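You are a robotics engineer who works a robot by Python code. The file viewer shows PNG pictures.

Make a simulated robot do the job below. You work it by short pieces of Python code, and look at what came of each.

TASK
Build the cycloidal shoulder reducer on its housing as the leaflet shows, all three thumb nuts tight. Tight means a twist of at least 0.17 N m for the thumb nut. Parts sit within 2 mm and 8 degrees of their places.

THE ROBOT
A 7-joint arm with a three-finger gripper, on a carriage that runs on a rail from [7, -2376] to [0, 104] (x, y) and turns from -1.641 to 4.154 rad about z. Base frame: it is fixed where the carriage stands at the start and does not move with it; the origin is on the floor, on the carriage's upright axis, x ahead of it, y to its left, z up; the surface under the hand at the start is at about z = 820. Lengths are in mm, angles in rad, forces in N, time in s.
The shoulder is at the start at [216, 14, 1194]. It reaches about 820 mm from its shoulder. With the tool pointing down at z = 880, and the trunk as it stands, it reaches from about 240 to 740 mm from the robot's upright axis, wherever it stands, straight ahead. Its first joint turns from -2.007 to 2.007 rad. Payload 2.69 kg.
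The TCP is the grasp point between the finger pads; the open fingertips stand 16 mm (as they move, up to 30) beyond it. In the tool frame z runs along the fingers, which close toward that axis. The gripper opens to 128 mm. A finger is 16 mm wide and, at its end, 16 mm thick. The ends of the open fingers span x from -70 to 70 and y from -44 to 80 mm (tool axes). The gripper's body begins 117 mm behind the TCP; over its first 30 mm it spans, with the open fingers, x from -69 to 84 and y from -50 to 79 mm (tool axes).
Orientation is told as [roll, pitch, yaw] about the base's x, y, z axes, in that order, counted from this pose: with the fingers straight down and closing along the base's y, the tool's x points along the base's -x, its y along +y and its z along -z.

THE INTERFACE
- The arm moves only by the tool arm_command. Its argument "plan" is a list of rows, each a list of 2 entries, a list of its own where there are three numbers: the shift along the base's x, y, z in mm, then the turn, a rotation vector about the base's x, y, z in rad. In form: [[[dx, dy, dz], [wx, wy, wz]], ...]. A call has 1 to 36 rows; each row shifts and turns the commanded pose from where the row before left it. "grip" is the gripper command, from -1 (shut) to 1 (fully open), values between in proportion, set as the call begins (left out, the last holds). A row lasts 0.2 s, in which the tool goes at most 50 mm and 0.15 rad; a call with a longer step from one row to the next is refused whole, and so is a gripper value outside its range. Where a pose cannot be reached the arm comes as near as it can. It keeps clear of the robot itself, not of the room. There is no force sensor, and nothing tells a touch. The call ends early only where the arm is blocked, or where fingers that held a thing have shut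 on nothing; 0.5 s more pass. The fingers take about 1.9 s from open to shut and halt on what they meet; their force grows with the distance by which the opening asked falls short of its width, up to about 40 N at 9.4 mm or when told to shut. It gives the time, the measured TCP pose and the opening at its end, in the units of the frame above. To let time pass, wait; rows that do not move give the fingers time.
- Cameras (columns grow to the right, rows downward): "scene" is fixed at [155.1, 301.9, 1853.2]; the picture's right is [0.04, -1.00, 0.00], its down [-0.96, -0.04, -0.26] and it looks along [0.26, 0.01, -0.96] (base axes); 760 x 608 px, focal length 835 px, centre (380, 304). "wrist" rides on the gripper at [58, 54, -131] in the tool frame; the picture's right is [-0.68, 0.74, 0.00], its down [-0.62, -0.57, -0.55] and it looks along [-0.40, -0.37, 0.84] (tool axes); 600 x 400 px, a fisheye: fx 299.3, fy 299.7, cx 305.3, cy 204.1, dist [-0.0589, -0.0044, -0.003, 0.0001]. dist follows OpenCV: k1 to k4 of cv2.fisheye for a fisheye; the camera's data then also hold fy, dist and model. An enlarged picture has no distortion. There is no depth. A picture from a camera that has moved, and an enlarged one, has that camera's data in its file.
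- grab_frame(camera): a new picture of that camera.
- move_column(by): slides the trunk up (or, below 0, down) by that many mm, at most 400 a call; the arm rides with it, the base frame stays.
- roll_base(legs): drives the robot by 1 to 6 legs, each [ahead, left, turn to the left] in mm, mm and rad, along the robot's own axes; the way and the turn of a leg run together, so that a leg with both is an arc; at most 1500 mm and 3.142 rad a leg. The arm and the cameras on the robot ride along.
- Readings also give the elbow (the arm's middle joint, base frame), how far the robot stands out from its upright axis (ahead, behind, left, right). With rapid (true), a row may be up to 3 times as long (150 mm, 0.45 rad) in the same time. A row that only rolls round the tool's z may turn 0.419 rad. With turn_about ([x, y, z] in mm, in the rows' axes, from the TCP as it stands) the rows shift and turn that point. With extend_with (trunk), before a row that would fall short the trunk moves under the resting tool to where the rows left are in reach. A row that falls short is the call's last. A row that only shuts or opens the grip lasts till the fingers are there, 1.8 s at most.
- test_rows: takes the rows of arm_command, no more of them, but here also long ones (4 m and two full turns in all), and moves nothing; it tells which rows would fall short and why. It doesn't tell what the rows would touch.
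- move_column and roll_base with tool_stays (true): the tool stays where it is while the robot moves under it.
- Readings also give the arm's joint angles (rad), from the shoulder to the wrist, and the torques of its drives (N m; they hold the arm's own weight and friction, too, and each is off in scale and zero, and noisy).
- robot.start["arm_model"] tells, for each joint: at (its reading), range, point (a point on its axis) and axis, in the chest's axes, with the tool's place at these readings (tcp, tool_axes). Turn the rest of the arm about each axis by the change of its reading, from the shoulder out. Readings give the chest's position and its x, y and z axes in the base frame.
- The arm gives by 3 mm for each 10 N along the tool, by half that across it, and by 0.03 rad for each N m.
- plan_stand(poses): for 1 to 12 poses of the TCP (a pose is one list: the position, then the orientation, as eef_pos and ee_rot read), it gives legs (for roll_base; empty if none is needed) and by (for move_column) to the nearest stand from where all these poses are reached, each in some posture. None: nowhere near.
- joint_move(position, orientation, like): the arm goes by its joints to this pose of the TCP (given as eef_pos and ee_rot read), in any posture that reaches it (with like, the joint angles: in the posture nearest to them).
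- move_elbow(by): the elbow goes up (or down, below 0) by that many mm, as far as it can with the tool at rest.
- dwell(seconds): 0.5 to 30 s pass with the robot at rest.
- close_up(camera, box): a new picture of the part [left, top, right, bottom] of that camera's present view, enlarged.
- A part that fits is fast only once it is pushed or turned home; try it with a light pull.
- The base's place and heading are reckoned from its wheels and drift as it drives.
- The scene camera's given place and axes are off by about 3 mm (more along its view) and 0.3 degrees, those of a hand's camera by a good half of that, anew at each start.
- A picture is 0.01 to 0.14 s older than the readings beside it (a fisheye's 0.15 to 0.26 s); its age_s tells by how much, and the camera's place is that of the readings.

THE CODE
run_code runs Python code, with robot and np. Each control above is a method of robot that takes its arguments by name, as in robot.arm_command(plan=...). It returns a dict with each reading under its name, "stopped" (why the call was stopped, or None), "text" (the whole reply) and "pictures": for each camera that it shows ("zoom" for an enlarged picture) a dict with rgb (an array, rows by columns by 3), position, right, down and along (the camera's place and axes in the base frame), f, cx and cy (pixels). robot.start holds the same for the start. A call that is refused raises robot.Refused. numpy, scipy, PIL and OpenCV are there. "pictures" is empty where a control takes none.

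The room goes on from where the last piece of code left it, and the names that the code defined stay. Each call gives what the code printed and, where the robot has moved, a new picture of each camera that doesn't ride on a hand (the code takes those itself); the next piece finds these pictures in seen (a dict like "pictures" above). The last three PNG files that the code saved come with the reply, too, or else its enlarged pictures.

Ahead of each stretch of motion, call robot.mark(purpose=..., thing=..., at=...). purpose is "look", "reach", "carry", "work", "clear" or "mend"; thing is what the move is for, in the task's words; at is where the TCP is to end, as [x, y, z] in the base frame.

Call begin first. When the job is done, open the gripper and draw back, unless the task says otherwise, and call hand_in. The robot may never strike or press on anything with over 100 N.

Request:
begin()

```text
The code runs in /workdir/runs/start0.
time_s: 0.0
eef_pos: [581.4, 62.3, 1096.3]
ee_rot: [0.001, 0.0, 0.001]
grip_width: 127.8
joint angles: [-0.091, -0.042, 0.415, 1.677, -0.34, 1.234, -0.209]
joint torques: [0.23, -0.55, -11.56, -5.06, -0.03, 0.07, 0.13]
elbow: [362.5, 33.1, 1461.5]
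trunk travel left (down, up): [-831.0, 159.0]
robot x, y, heading: [-1.8, 1.4, 0.001]
stands out: [661.0, 219.0, 315.0, 2586.0]
chest position: [-0.0, -0.3, 1213.6]
chest axes: [[1.0, 0.0, 0.0], [0.0, 1.0, 0.0], [0.0, 0.0, 1.0]]
at 0 s; pictures: scene
```

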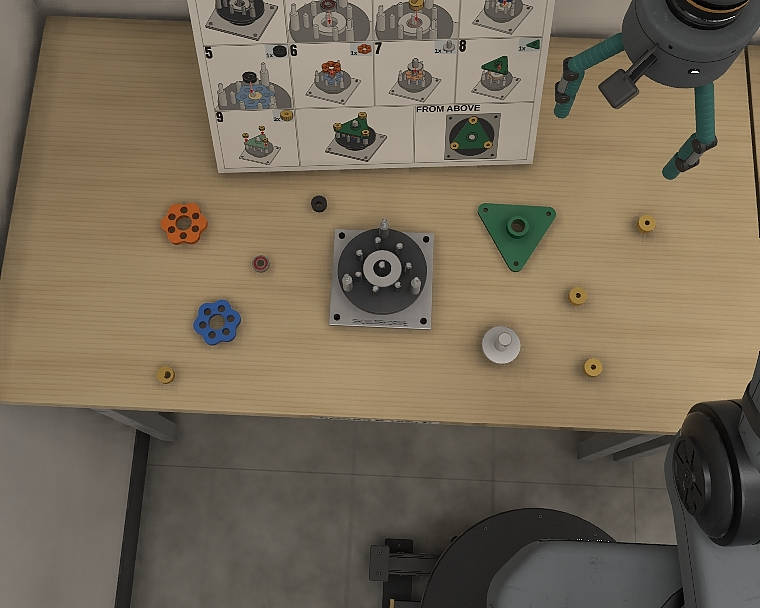

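```python
from PIL import Image
print(robot.start.keys())
print(robot.start['arm_model'])
print(robot.start['text'])
def save(p,name):
    Image.fromarray(p['rgb']).save(name)
for i,b in enumerate([[180,0,370,110],[360,0,560,110],[200,80,550,180]]):
    r=robot.close_up(camera='scene',box=b)
    p=r['pictures']['zoom']; print(p['rgb'].shape,{k:v for k,v in p.items() if k!='rgb'})
    save(p,f'z{i}.png')
```

```text
dict_keys(['stopped', 'text', 'time_s', 'eef_pos', 'ee_rot', 'grip_width', 'joint angles', 'joint torques', 'elbow', 'trunk travel left (down, up)', 'robot x, y, heading', 'stands out', 'chest position', 'chest axes', 'pictures', 'arm_model'])
{'at': [-0.09006, -0.04224, 0.41486, 1.67674, -0.34121, 1.23465, -0.20874], 'range': [[-1.95477, 1.95477], [-2.35619, 2.35619], [-0.31416, 2.70526], [0.03491, 2.56563], [-2.86234, 2.86234], [-2.86234, 2.86234], [-3.00197, 3.00197]], 'point': [[60.0, 0.0, -100.0], [216.4, 14.1, -20.0], [216.4, 14.1, 0.0], [363.0, 33.7, 248.7], [444.4, 44.5, 242.0], [580.7, 62.6, 163.2], [580.7, 62.6, 93.2]], 'axis': [[0.0, 0.0, -1.0], [0.0, 0.0, -1.0], [-0.132, 0.9912, 0.0], [-0.132, 0.9912, 0.0], [0.8598, 0.1145, -0.4976], [0.1794, 0.8471, -0.5002], [0.0, 0.0, -1.0]], 'slides': [False, False, False, False, False, False, False], 'tcp': [580.7, 62.6, -116.8], 'tool_axes': [[-1.0, 0.0, 0.0], [0.0, 1.0, 0.0], [0.0, 0.0, -1.0]]}
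time_s: 0.0
eef_pos: [581.4, 62.3, 1096.3]
ee_rot: [0.001, 0.0, 0.001]
grip_width: 127.8
joint angles: [-0.091, -0.042, 0.415, 1.677, -0.34, 1.234, -0.209]
joint torques: [0.23, -0.55, -11.56, -5.06, -0.03, 0.07, 0.13]
elbow: [362.5, 33.1, 1461.5]
trunk travel left (down, up): [-831.0, 159.0]
robot x, y, heading: [-1.8, 1.4, 0.001]
stands out: [661.0, 219.0, 315.0, 2586.0]
chest position: [-0.0, -0.3, 1213.6]
chest axes: [[1.0, 0.0, 0.0], [0.0, 1.0, 0.0], [0.0, 0.0, 1.0]]
(608, 760, 3) {'position': array([ 155.1,  301.9, 1853.2]), 'right': array([ 0.0444, -0.999 ,  0.    ]), 'down': array([-0.9637, -0.0428, -0.2637]), 'along': array([ 0.2634,  0.0117, -0.9646]), 'f': 3340.9, 'cx': 800.0, 'cy': 1216.0, 'age_s': 0.08}
(608, 760, 3) {'position': array([ 155.1,  301.9, 1853.2]), 'right': array([ 0.0444, -0.999 ,  0.    ]), 'down': array([-0.9637, -0.0428, -0.2637]), 'along': array([ 0.2634,  0.0117, -0.9646]), 'f': 3173.9, 'cx': 76.0, 'cy': 1155.2, 'age_s': 0.08}
(608, 760, 3) {'position': array([ 155.1,  301.9, 1853.2]), 'right': array([ 0.0444, -0.999 ,  0.    ]), 'down': array([-0.9637, -0.0428, -0.2637]), 'along': array([ 0.2634,  0.0117, -0.9646]), 'f': 1813.6, 'cx': 390.9, 'cy': 660.1, 'age_s': 0.08}
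at 0 s; pictures: z0.png, z1.png, z2.png
```

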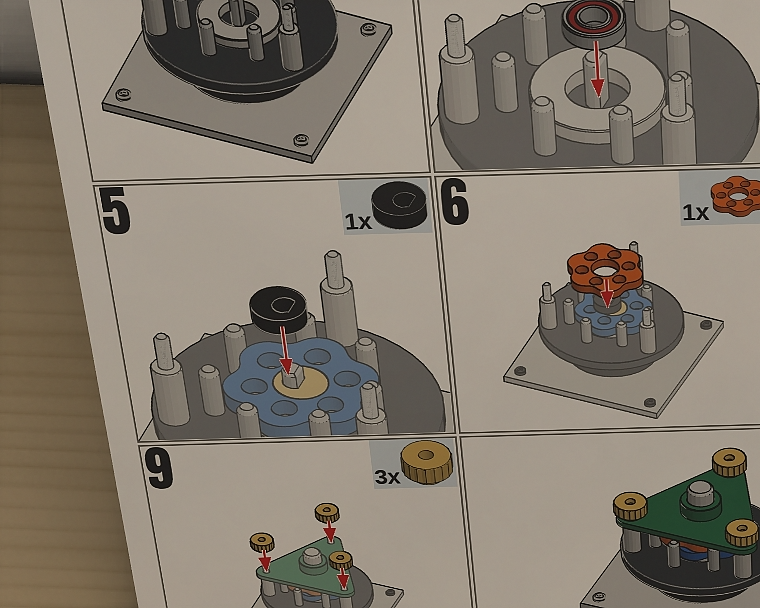

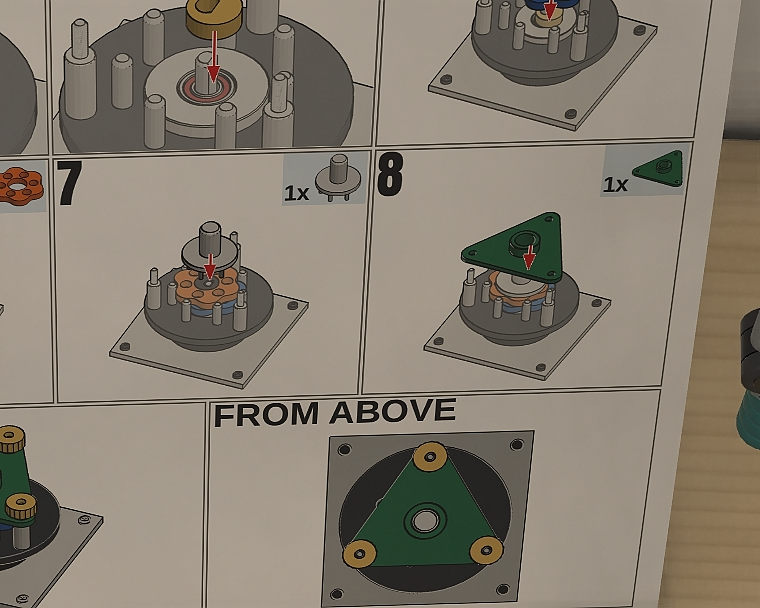

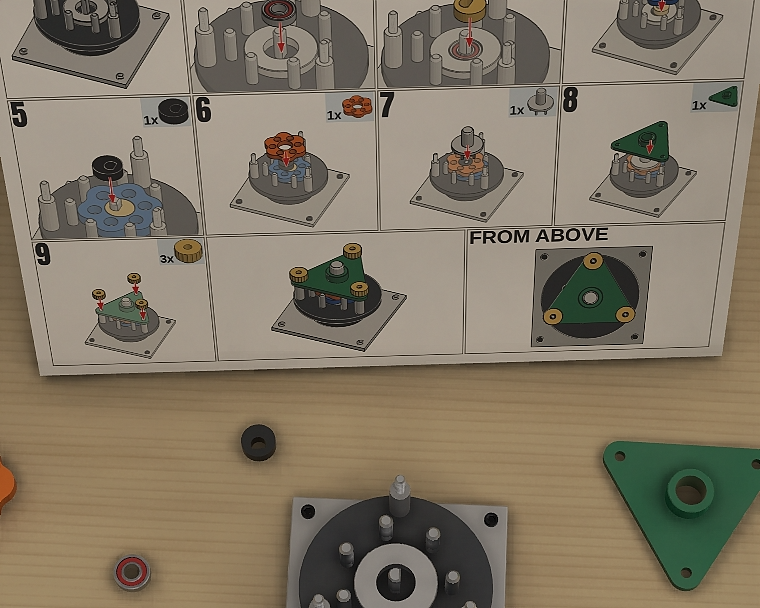

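```python
def zoom(cam,b,name=None):
    r=robot.close_up(camera=cam,box=[int(x) for x in b])
    p=r['pictures']['zoom']
    if name: save(p,name)
    return p
def info(p): return {k:v for k,v in p.items() if k!='rgb'}
zh=zoom('scene',[315,215,455,335],'z0.png'); print(info(zh))
r=robot.grab_frame(camera='wrist'); w0=r['pictures']['wrist']; save(w0,'w.png'); print(info(w0))
zh2=zoom('scene',[350,238,415,298],'z1.png'); print(info(zh2))
```

```text
{'position': array([ 155.1,  301.9, 1853.2]), 'right': array([ 0.0444, -0.999 ,  0.    ]), 'down': array([-0.9637, -0.0428, -0.2637]), 'along': array([ 0.2634,  0.0117, -0.9646]), 'f': 4231.8, 'cx': 354.7, 'cy': 450.9, 'age_s': 0.08}
{'position': array([ 522.7,  115.1, 1226.9]), 'right': array([ 0.6769,  0.7362, -0.0017]), 'down': array([ 0.6159, -0.565 ,  0.5492]), 'along': array([ 0.4032, -0.3728, -0.8357]), 'f': 299.3, 'cx': 305.3, 'cy': 204.1, 'fy': 299.7, 'dist': array([-0.0589, -0.0044, -0.003 ,  0.0001]), 'model': 'fisheye', 'age_s': 0.193}
{'position': array([ 155.1,  301.9, 1853.2]), 'right': array([ 0.0444, -0.999 ,  0.    ]), 'down': array([-0.9637, -0.0428, -0.2637]), 'along': array([ 0.2634,  0.0117, -0.9646]), 'f': 8463.7, 'cx': 354.7, 'cy': 668.8, 'age_s': 0.08}
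at 0 s; pictures: z0.png, w.png, z1.png
```

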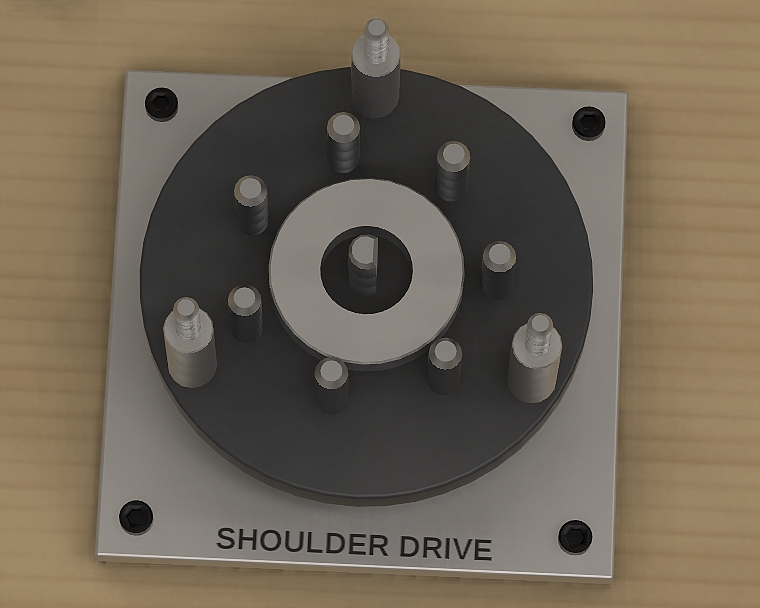

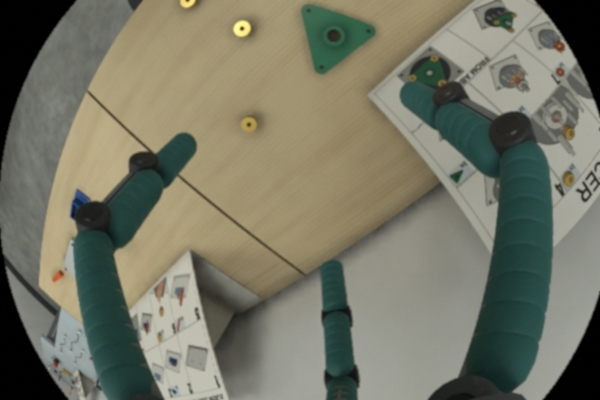

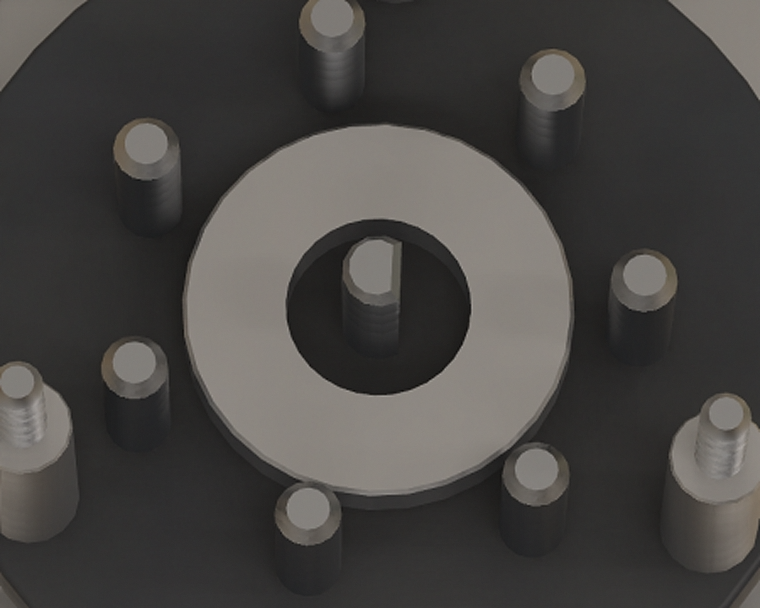

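```python
cen={'orange':(184,223),'blue':(217,322),'bear':(261,263),'black':(319,204),'brass':(166,375),'green':(517,234),'out':(501,344),'n1':(646,224),'n2':(578,296),'n3':(593,367)}
Z={}
for k,(u,v) in cen.items():
    h={'green':44,'orange':28,'blue':28,'out':28}.get(k,16)
    Z[k]=zoom('scene',[u-h*1.25,v-h,u+h*1.25,v+h])
def mont(ps,name,cols=2,s=1.0):
    ims=[p['rgb'] if isinstance(p,dict) else p for p in ps]
    while len(ims)%cols: ims.append(np.zeros_like(ims[0]))
    m=np.vstack([np.hstack(ims[i:i+cols]) for i in range(0,len(ims),cols)])
    im=Image.fromarray(m)
    if s!=1: im=im.resize((int(im.width*s),int(im.height*s)),Image.LANCZOS)
    im.save(name)
mont([Z[k] for k in ['orange','blue','green','out']],'a.png')
mont([Z[k] for k in ['bear','black','brass','n1']],'b.png')
mont([Z[k] for k in ['n2','n3']],'c.png')
```

```text
at 0 s; pictures: a.png, b.png, c.png
```

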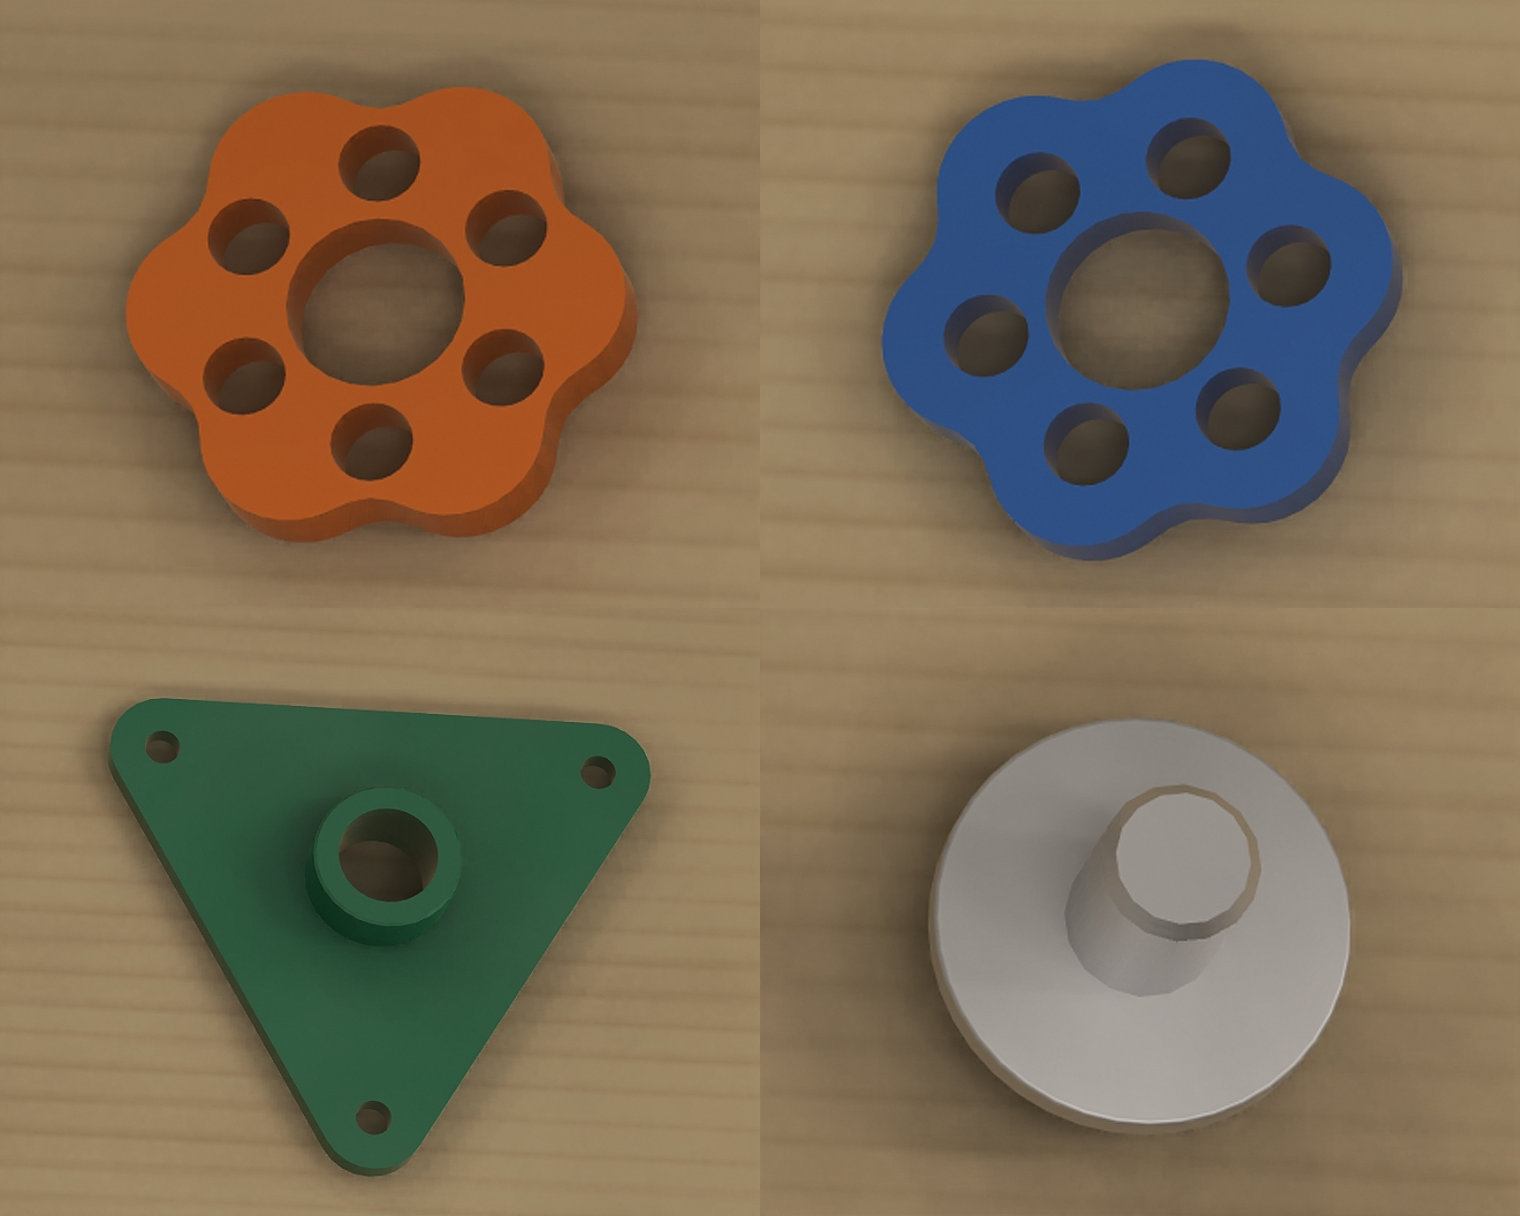

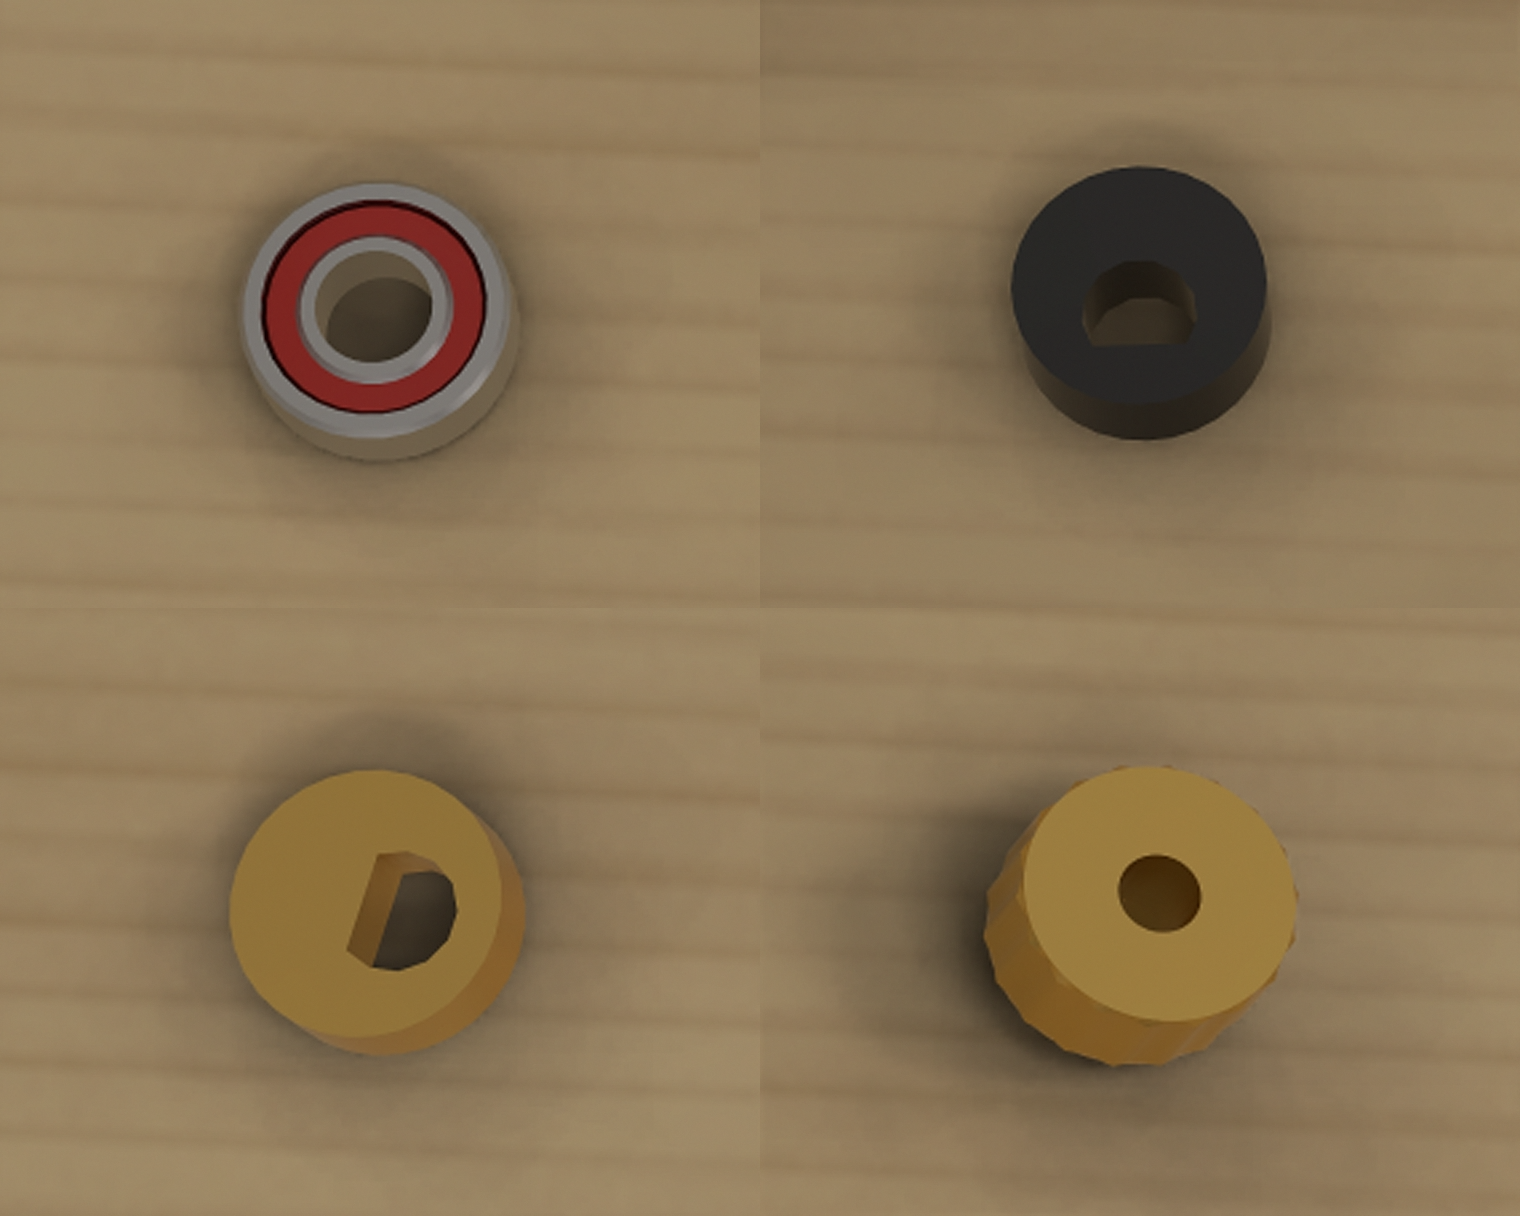

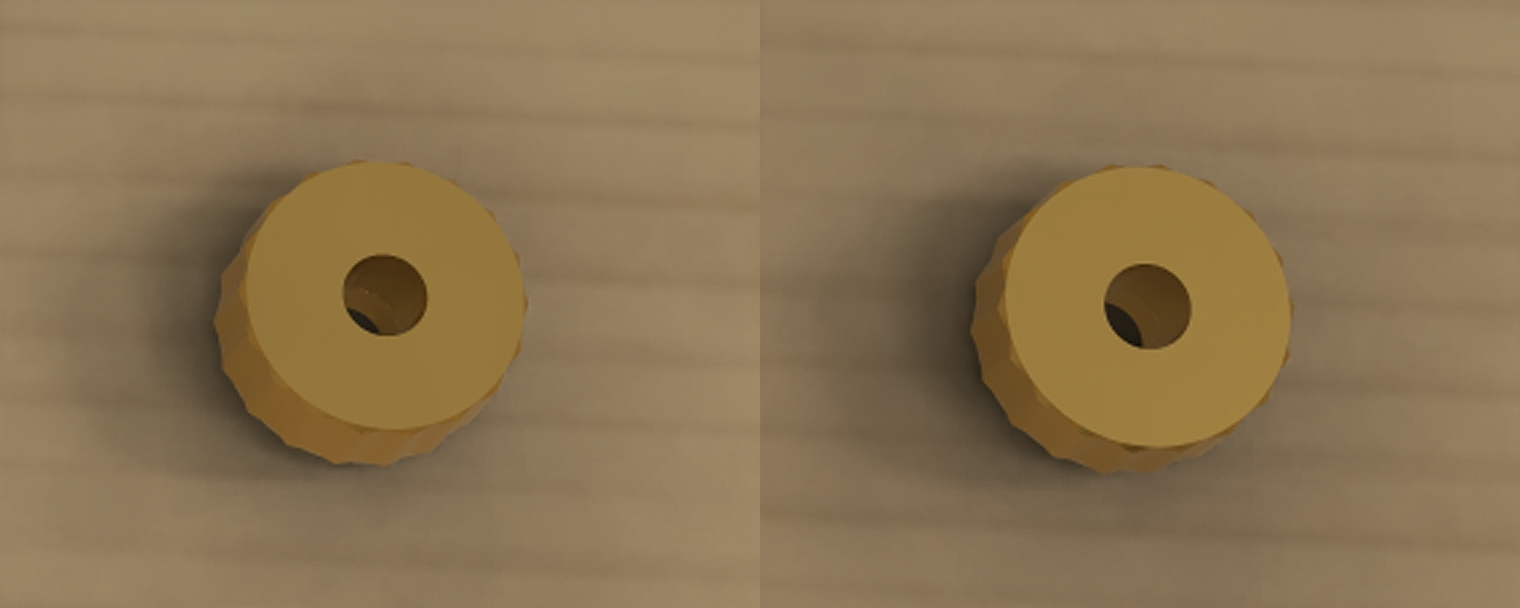

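```python
p=zoom('wrist',[420,0,600,260],'a.png'); print(p['rgb'].shape,info(p))
p=zoom('wrist',[150,0,450,200],'b.png'); print(p['rgb'].shape,info(p))
ps=[zoom('scene',b) for b in ([280,0,380,50],[365,0,465,50],[455,0,555,50],[190,0,290,50])]
mont(ps,'c.png')
```

```text
(600, 600, 3) {'position': array([ 522.7,  115.1, 1226.9]), 'right': array([ 0.6769,  0.7362, -0.0017]), 'down': array([ 0.6159, -0.565 ,  0.5492]), 'along': array([ 0.4032, -0.3728, -0.8357]), 'f': 239.8, 'cx': 85.5, 'cy': 514.1, 'age_s': 0.193}
(600, 600, 3) {'position': array([ 522.7,  115.1, 1226.9]), 'right': array([ 0.6769,  0.7362, -0.0017]), 'down': array([ 0.6159, -0.565 ,  0.5492]), 'along': array([ 0.4032, -0.3728, -0.8357]), 'f': 408.7, 'cx': 314.4, 'cy': 509.1, 'age_s': 0.193}
at 0 s; pictures: a.png, b.png, c.png
```

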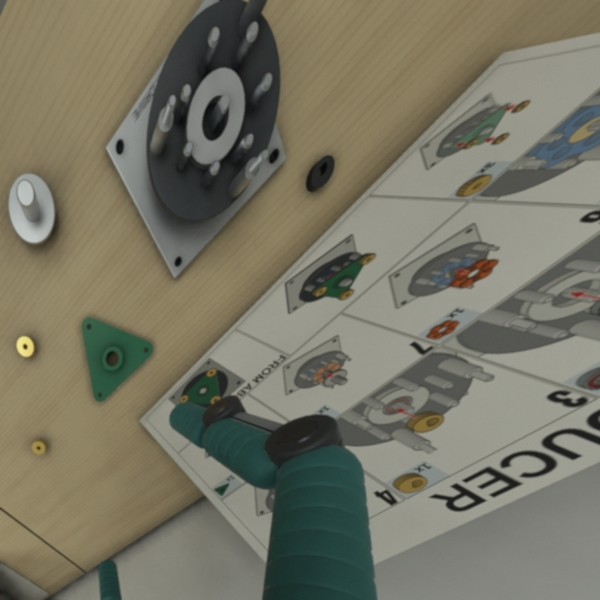

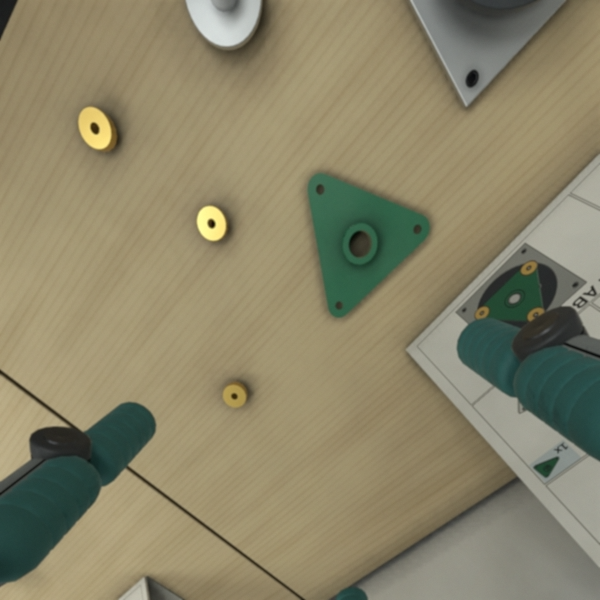

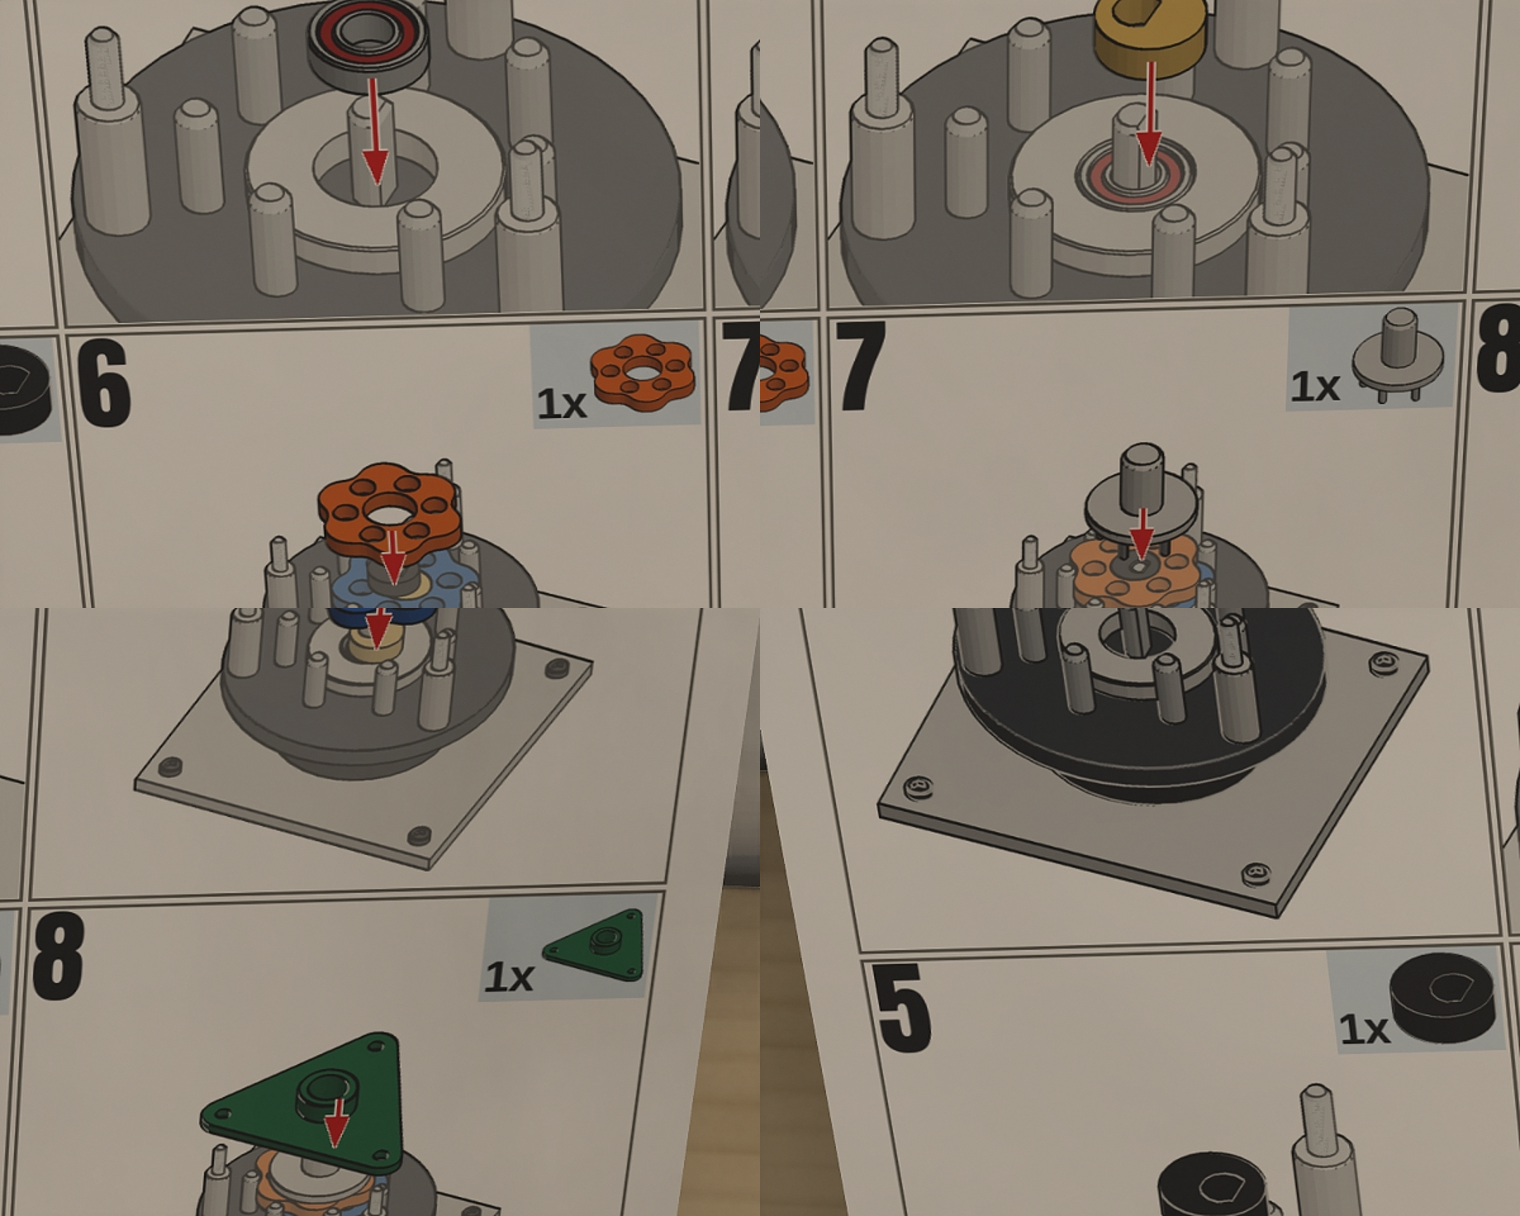

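```python
def ray(p,u,v):
    d=p['along']+p['right']*(u-p['cx'])/p['f']+p['down']*(v-p['cy'])/p['f']
    return d/np.linalg.norm(d)
def hit(p,u,v,z):
    d=ray(p,u,v); return p['position']+d*(z-p['position'][2])/d[2]
s0=robot.start['pictures']['scene']
for k,(u,v) in cen.items(): print(k,hit(s0,u,v,825).round(1))
print('housing',hit(s0,382,268,855).round(1))
print('leaflet',hit(s0,218,173,820),hit(s0,533,163,820),'edge',hit(s0,380,421,820))
f1=zoom('scene',[535,45,635,125]); f2=zoom('scene',[640,115,740,195])
mont([f1,f2],'a.png')
g=[zoom('wrist',b) for b in ([130,120,210,200],[300,250,380,330],[390,65,470,145])]
mont(g,'b.png',cols=3)
f3=zoom('scene',[540,0,760,190],'c.png')
```

```text
orange [534.4 576.  825. ]
blue [403.  519.9 825. ]
bear [484.  470.6 825. ]
black [568.9 400.8 825. ]
brass [332.3 576.9 825. ]
green [538.5 139.8 825. ]
out [390.4 159.8 825. ]
n1 [559.9 -29.1 825. ]
n2 [457.7  61.7 825. ]
n3 [366.1  44.7 825. ]
housing [474.5 313.6 855. ]
leaflet [609.39221129 539.35661034 820.        ] [642.7127633 117.6463844 820.       ] edge [287.55768474 307.78462681 820.        ]
at 0 s; pictures: a.png, b.png, c.png
```

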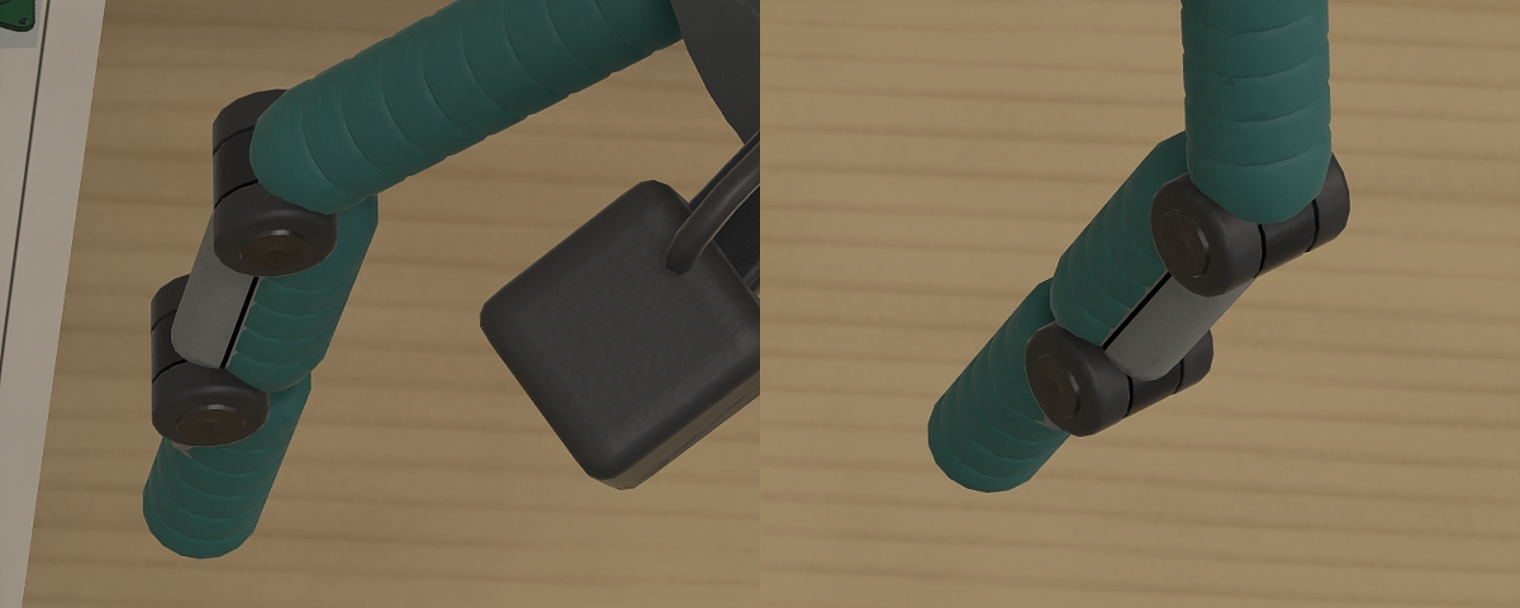

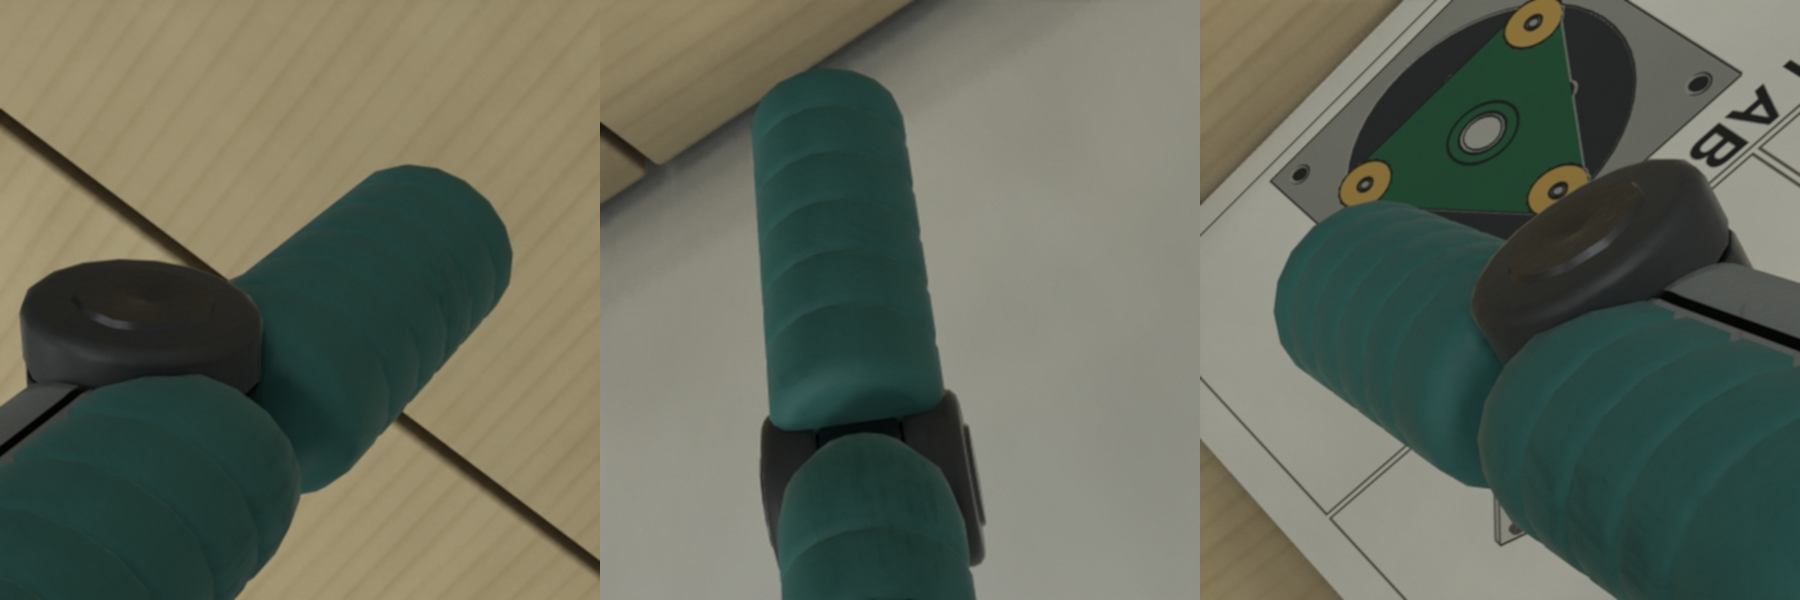

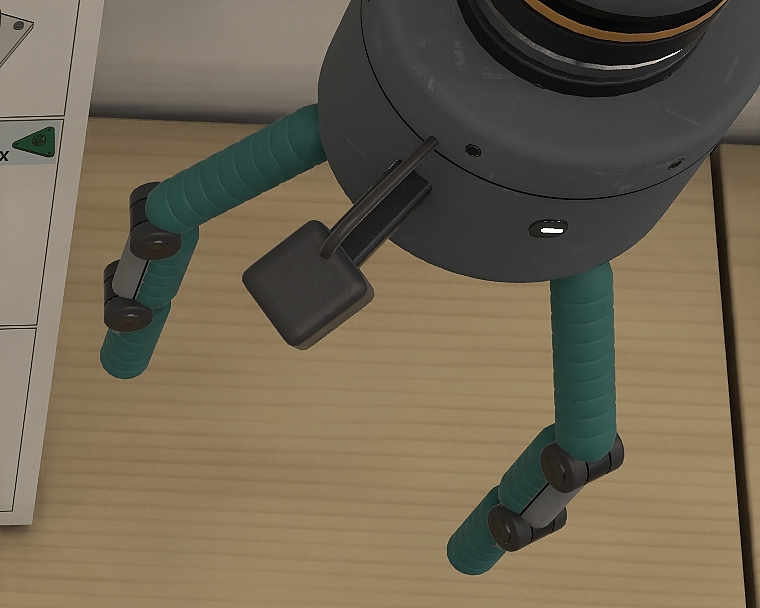

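```python
import cv2
from scipy import ndimage as ndi
from scipy.optimize import least_squares
from scipy.spatial.transform import Rotation as Rot
np.set_printoptions(suppress=True,precision=3,linewidth=160)
def camR(p):
    M=np.array([p['right'],p['down'],p['along']],float)
    U,_,Vt=np.linalg.svd(M); return U@Vt
def proj(p,P,R=None,C=None):
    R=camR(p) if R is None else R; C=p['position'] if C is None else C
    q=(np.atleast_2d(P)-C)@R.T
    return np.c_[p['cx']+p['f']*q[:,0]/q[:,2],p['cy']+p['f']*q[:,1]/q[:,2]]
def circ(c,r,n=72,a0=0,a1=2*np.pi):
    t=np.linspace(a0,a1,n,endpoint=False)+(a1-a0)/n/2
    return np.c_[c[0]+r*np.cos(t),c[1]+r*np.sin(t),np.full(n,c[2])],np.c_[-np.sin(t),np.cos(t),0*t]
def seg(a,b,n=20):
    a=np.array(a,float);b=np.array(b,float);t=np.linspace(0,1,n)[:,None]
    return a+(b-a)*t,np.tile((b-a)/np.linalg.norm(b-a),(n,1))
def cat(cs): return np.vstack([c[0] for c in cs]),np.vstack([c[1] for c in cs])
def smooth(p,s=1.0):
    if '_sm' not in p: p['_sm']=ndi.gaussian_filter(p['rgb'].astype(np.float32),(s,s,0))
    return p['_sm']
def info(p): return {k:v for k,v in p.items() if k!='rgb' and k[0]!='_'}
def edges(p,uv,nr,w,thr=1.5):
    im=smooth(p); s=np.arange(-w-1,w+1.01,0.25)
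    X=uv[:,0,None]+nr[:,0,None]*s-0.5; Y=uv[:,1,None]+nr[:,1,None]*s-0.5
    V=np.stack([ndi.map_coordinates(im[...,c],[Y,X],order=1,mode='nearest') for c in range(3)],-1)
    G=np.linalg.norm(ndi.gaussian_filter1d(V,2.0,axis=1,order=1,mode='nearest'),axis=-1)*4
    lm=np.zeros_like(G,bool); lm[:,3:-3]=(G[:,3:-3]>=G[:,2:-4])&(G[:,3:-3]>=G[:,4:-2])
    S=np.where(lm,G*np.exp(-0.5*(s/(w*0.9))**2),0); i=S.argmax(1); k=np.arange(len(uv)); i=np.clip(i,1,len(s)-2)
    a,b,c=G[k,i-1],G[k,i],G[k,i+1]; d=np.clip(0.5*(a-c)/(a-2*b+c-1e-9),-1,1)
    off=s[i]+d*0.25; H,W=im.shape[:2]
    ok=(S.max(1)>0)&(b>thr)&(uv[:,0]>w+2)&(uv[:,0]<W-w-2)&(uv[:,1]>w+2)&(uv[:,1]<H-w-2)
    e=uv+nr*off[:,None]
    if '_mask' in p: ok&=~p['_mask'][np.clip(e[:,1].astype(int),0,H-1),np.clip(e[:,0].astype(int),0,W-1)]
    return e,ok
def uvn(p,P,T,R=None,C=None):
    uv=proj(p,P,R,C); t=proj(p,P+T*0.01,R,C)-uv; t/=np.linalg.norm(t,axis=1)[:,None]
    return uv,np.c_[t[:,1],-t[:,0]]
def fit(model,x0,ws=(12,6,3,2),prior=None,thr=1.5,verbose=True,fs=0.5):
    # model(x)-> list of (pic,P,T[,R,C])
    x=np.array(x0,float)
    for w in ws:
        obs=[]
        for it in model(x):
            uv,nr=uvn(*it); e,ok=edges(it[0],uv,nr,w,thr); obs.append((e,nr,ok))
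        def res(x):
            r=[((proj(it[0],it[1],*it[3:])-e)*nr).sum(1)[ok] for it,(e,nr,ok) in zip(model(x),obs)]
            r=np.concatenate(r); c=max(fs,w/4)
            r=np.sign(r)*c*np.sqrt(np.log1p((r/c)**2))
            return np.r_[r,prior(x)] if prior else r
        s=least_squares(res,x,x_scale='jac',max_nfev=30); x=s.x
    fit.sd=np.sqrt(np.diag(np.linalg.pinv(s.jac.T@s.jac)))*0.5; fit.med=np.median(abs(s.fun)); fit.n=sum(o[2].sum() for o in obs); fit.obs=obs
    if verbose: print('n',fit.n,'of',sum(len(o[2]) for o in obs),'med',round(fit.med,2))
    return x
def draw(items,name=None,cols=2,s=1):
    ims={}
    for it in items:
        p=it[0]; im=ims.setdefault(id(p),np.clip(p['rgb']*1.3,0,255).astype(np.uint8))
        for u,v in proj(p,it[1],*it[3:]):
            if abs(u)<5000 and abs(v)<5000: cv2.circle(im,(int((u-0.5)*16),int((v-0.5)*16)),14,(255,0,255),-1,cv2.LINE_AA,4)
    ims=list(ims.values())
    if name: mont(ims,name,min(cols,len(ims)),s)
    return ims
ZT=820.
def toward(p,c): d=p['position']-np.array(c[:3]); return np.arctan2(d[1],d[0])
def m_bear(x):
    p=Z['bear']; c=[x[0],x[1],ZT+x[2]]; a=toward(p,c)
    return [(p,*cat([circ(c,x[3]),circ(c,x[4]),circ([x[0],x[1],ZT+x[2]-0.3],x[5],30,a+2,a+4.28),circ([x[0],x[1],ZT+0.3],x[5],30,a-1.1,a+1.1)]))]
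c=hit(Z['bear'],374,306,827); xb=fit(m_bear,[c[0],c[1],7,4.8,9.3,11],ws=(5,3,2)); print('bear',xb)
def dcam(c,h,R,e,ang,rh,fl,p,bottom=True):
    # ang: direction of the flat's outward normal; e: cam centre from the bore's axis along ang
    d=np.array([np.cos(ang),np.sin(ang),0]); t=np.array([-d[1],d[0],0]); c=np.array(c,float); hc=c-e*d
    al=np.arccos(fl/rh); hl=np.sqrt(rh**2-fl**2)*0.8
    cs=[circ(c,R,90),circ(hc,rh,50,ang+al+0.1,ang+2*np.pi-al-0.1),seg(hc+d*fl-t*hl,hc+d*fl+t*hl,25)]
    if bottom:
        a=toward(p,c); cs.append(circ(c-[0,0,h],R,30,a-1.1,a+1.1))
    return cat(cs)
def m_cam(k): return lambda x:[(Z[k],*dcam([x[0],x[1],ZT+x[2]],*x[2:],Z[k]))]
c=hit(Z['brass'],365,295,828); xbr=fit(m_cam('brass'),[c[0],c[1],8,10.7,2.5,np.radians(75),4.7,3.3],ws=(8,4,2),thr=0.8); print('brass',xbr,np.degrees(xbr[5]))
c=hit(Z['black'],379,285,828); xbl=fit(m_cam('black'),[c[0],c[1],8,10.7,-2.5,np.radians(185),4.7,3.3],ws=(8,4,2),thr=0.5); print('black',xbl,np.degrees(xbl[5]))
draw(m_bear(xb)+m_cam('brass')(xbr)+m_cam('black')(xbl),'a.png');
```

```text
n 204 of 204 med 0.16
bear [482.809 470.619   7.855   4.735   9.107  10.552]
n 195 of 195 med 0.2
brass [332.437 577.353   7.975  10.515   2.506   1.366   4.664   2.799] 78.25843962784666
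n 195 of 195 med 0.23
black [569.389 400.753   8.029  10.487  -2.515   3.212   4.675   2.723] 184.0189662212683
at 0 s; pictures: a.png
```

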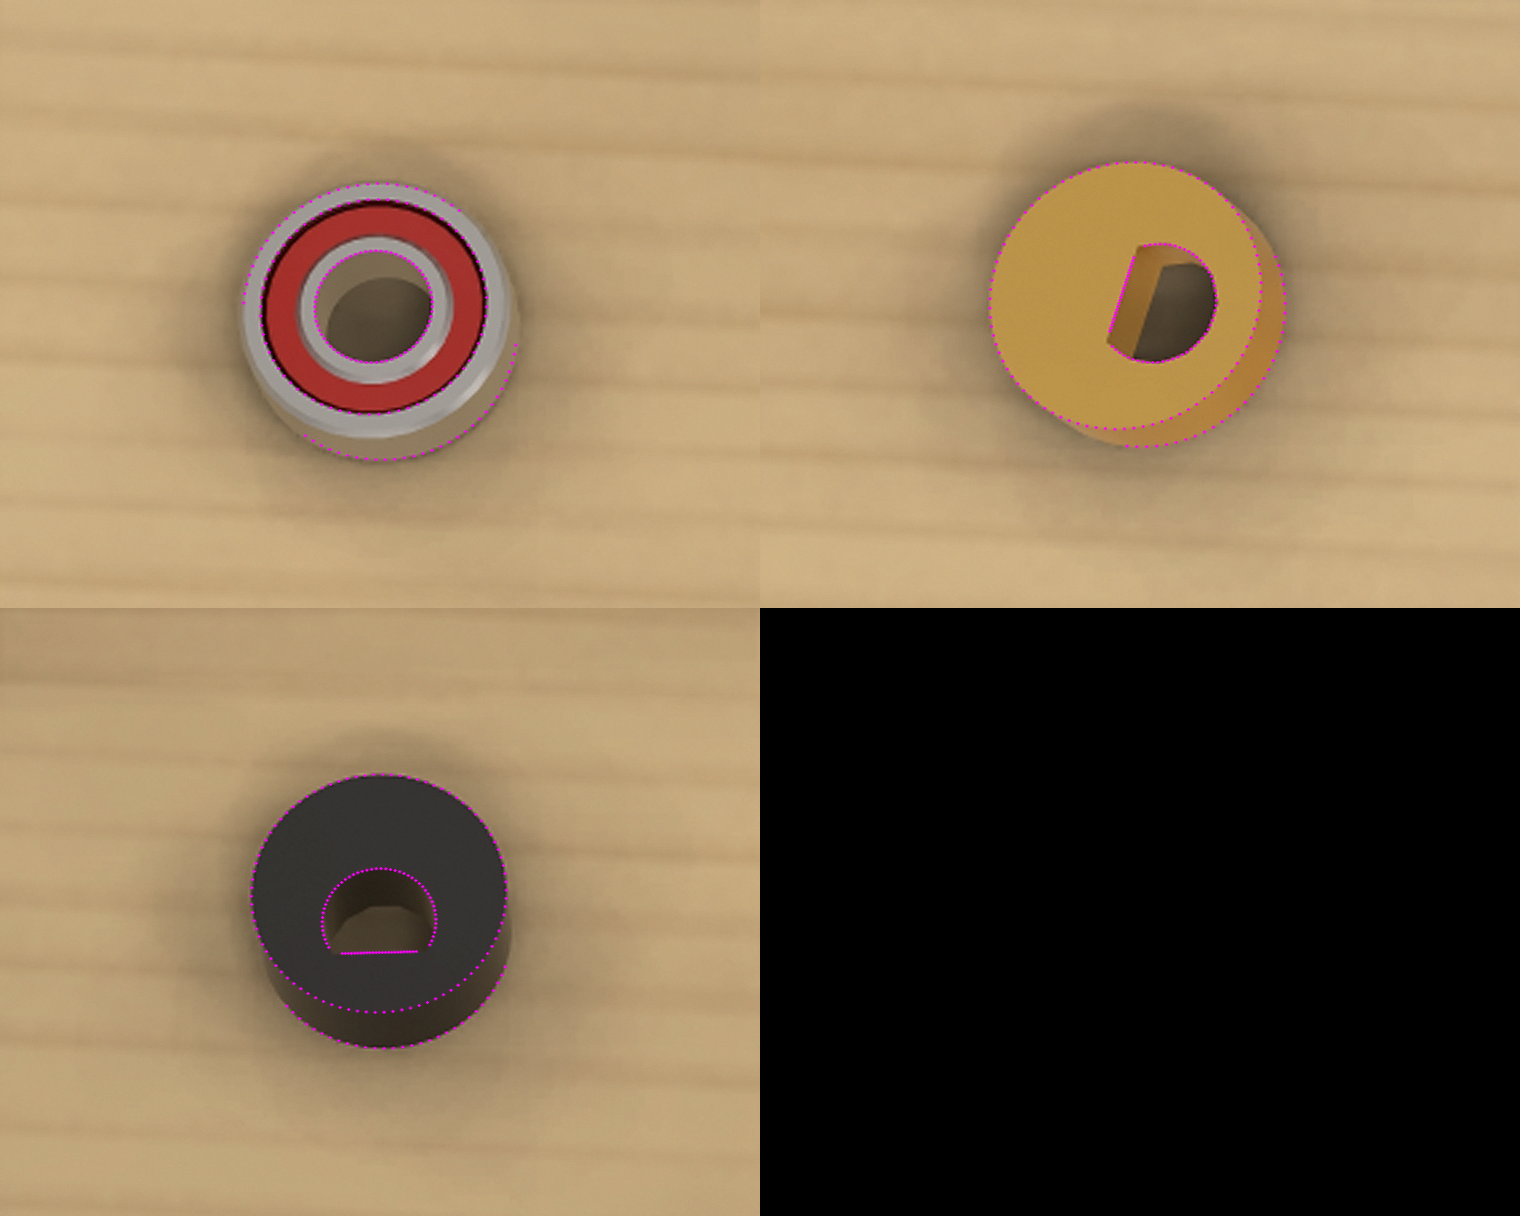

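```python
def cyc2(t,Rr,e,rr,N=7):
    x=Rr*np.cos(t)-e*np.cos(N*t); y=Rr*np.sin(t)-e*np.sin(N*t)
    dx=-Rr*np.sin(t)+e*N*np.sin(N*t); dy=Rr*np.cos(t)-e*N*np.cos(N*t); L=np.hypot(dx,dy)
    return np.c_[x-rr*dy/L,y+rr*dx/L],np.c_[dx/L,dy/L]
def R2(a): return np.array([[np.cos(a),-np.sin(a)],[np.sin(a),np.cos(a)]])
def cyc(c,ang,Rr,e,rr,n=240):
    # ang: direction of a valley
    P,T=cyc2(np.linspace(0,2*np.pi,n,endpoint=False),Rr,e,rr); M=R2(ang).T
    return np.c_[P@M+np.array(c[:2]),np.full(n,c[2])],np.c_[T@M,np.zeros(n)]
def disc(c,ang,Rr,e,rr,rb,Rh,rh,ph):
    cs=[cyc(c,ang,Rr,e,rr),circ(c,rb,60)]
    for i in range(6):
        a=ang+ph+i*np.pi/3; cs.append(circ([c[0]+Rh*np.cos(a),c[1]+Rh*np.sin(a),c[2]],rh,30))
    return cat(cs)
def m_disc(k):
    def m(x):
        c=[x[0],x[1],ZT+x[2]]; a=toward(Z[k],c)+np.pi
        return [(Z[k],*cat([disc(c,*x[3:]),circ([x[0],x[1],ZT],x[7],30,a-1,a+1)]))]
    return m
def angof(a,b): return np.arctan2(b[1]-a[1],b[0]-a[0])
c=hit(Z['orange'],375,302,827.5); a=angof(c,hit(Z['orange'],379,163,827.5))
xo=fit(m_disc('orange'),[c[0],c[1],7.5,a,32,2.5,4.5,11.2,18.6,5.2,0],ws=(8,4,2)); print(xo,np.degrees(xo[3]))
c=hit(Z['blue'],377,301,827.5); a=angof(c,hit(Z['blue'],428,158,827.5))-np.pi/6
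xu=fit(m_disc('blue'),[c[0],c[1],7.5,a,32,2.5,4.5,11.2,18.6,5.2,np.pi/6],ws=(8,4,2)); print(xu,np.degrees(xu[3]))
draw(m_disc('orange')(xo)+m_disc('blue')(xu),'a.png');
# housing rough
for nm,pts,z in [('pins',[(343,124),(453,153),(499,253),(445,351),(331,370),(244,298),(250,188)],875),('studs',[(377,27),(540,323),(186,307)],900),('boss',[(366,270)],858),('shaft',[(363,249)],875)]:
    P=np.array([hit(zh,u,v,z) for u,v in pts]); m=P.mean(0); print(nm,m,np.hypot(*(P-m)[:,:2].T),[round(np.degrees(angof(m,q)),1) for q in P])
P=np.array([hit(zh,u,v,826) for u,v in [(127,71),(627,93),(612,577),(98,554)]]); print(P,P.mean(0))
try:
    p=zoom('wrist',[380,0,480,20],'b.png'); print(info(p))
except Exception as e: print(e)
```

```text
n 510 of 510 med 0.15
[533.565 575.715   7.997   0.08   32.148   2.446   4.608  10.692  17.891   4.924   0.   ] 4.590578935040535
n 510 of 510 med 0.13
[402.702 519.613   7.997  -0.766  32.125   2.447   4.583  10.699  17.9     4.928   0.524] -43.8909141916295
pins [473.465 313.19  875.   ] [32.301 32.219 32.208 32.319 32.131 32.29  32.218] [np.float64(12.7), np.float64(-38.5), np.float64(-89.9), np.float64(-141.6), np.float64(167.1), np.float64(115.9), np.float64(64.3)]
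studs [472.766 312.933 900.   ] [48.267 48.216 48.218] [np.float64(-0.2), np.float64(-120.2), np.float64(119.9)]
boss [473.198 313.239 858.   ] [0.] [np.float64(0.0)]
shaft [473.076 314.007 875.   ] [0.] [np.float64(0.0)]
[[534.489 377.549 826.   ]
 [534.195 248.526 826.   ]
 [405.846 248.751 826.   ]
 [406.052 377.279 826.   ]] [470.145 313.026 826.   ]
{'position': array([ 522.7,  115.1, 1226.9]), 'right': array([ 0.677,  0.736, -0.002]), 'down': array([ 0.616, -0.565,  0.549]), 'along': array([ 0.403, -0.373, -0.836]), 'f': 981.8, 'cx': -300.6, 'cy': 1194.9, 'age_s': 0.193}
at 0 s; pictures: a.png, b.png
```

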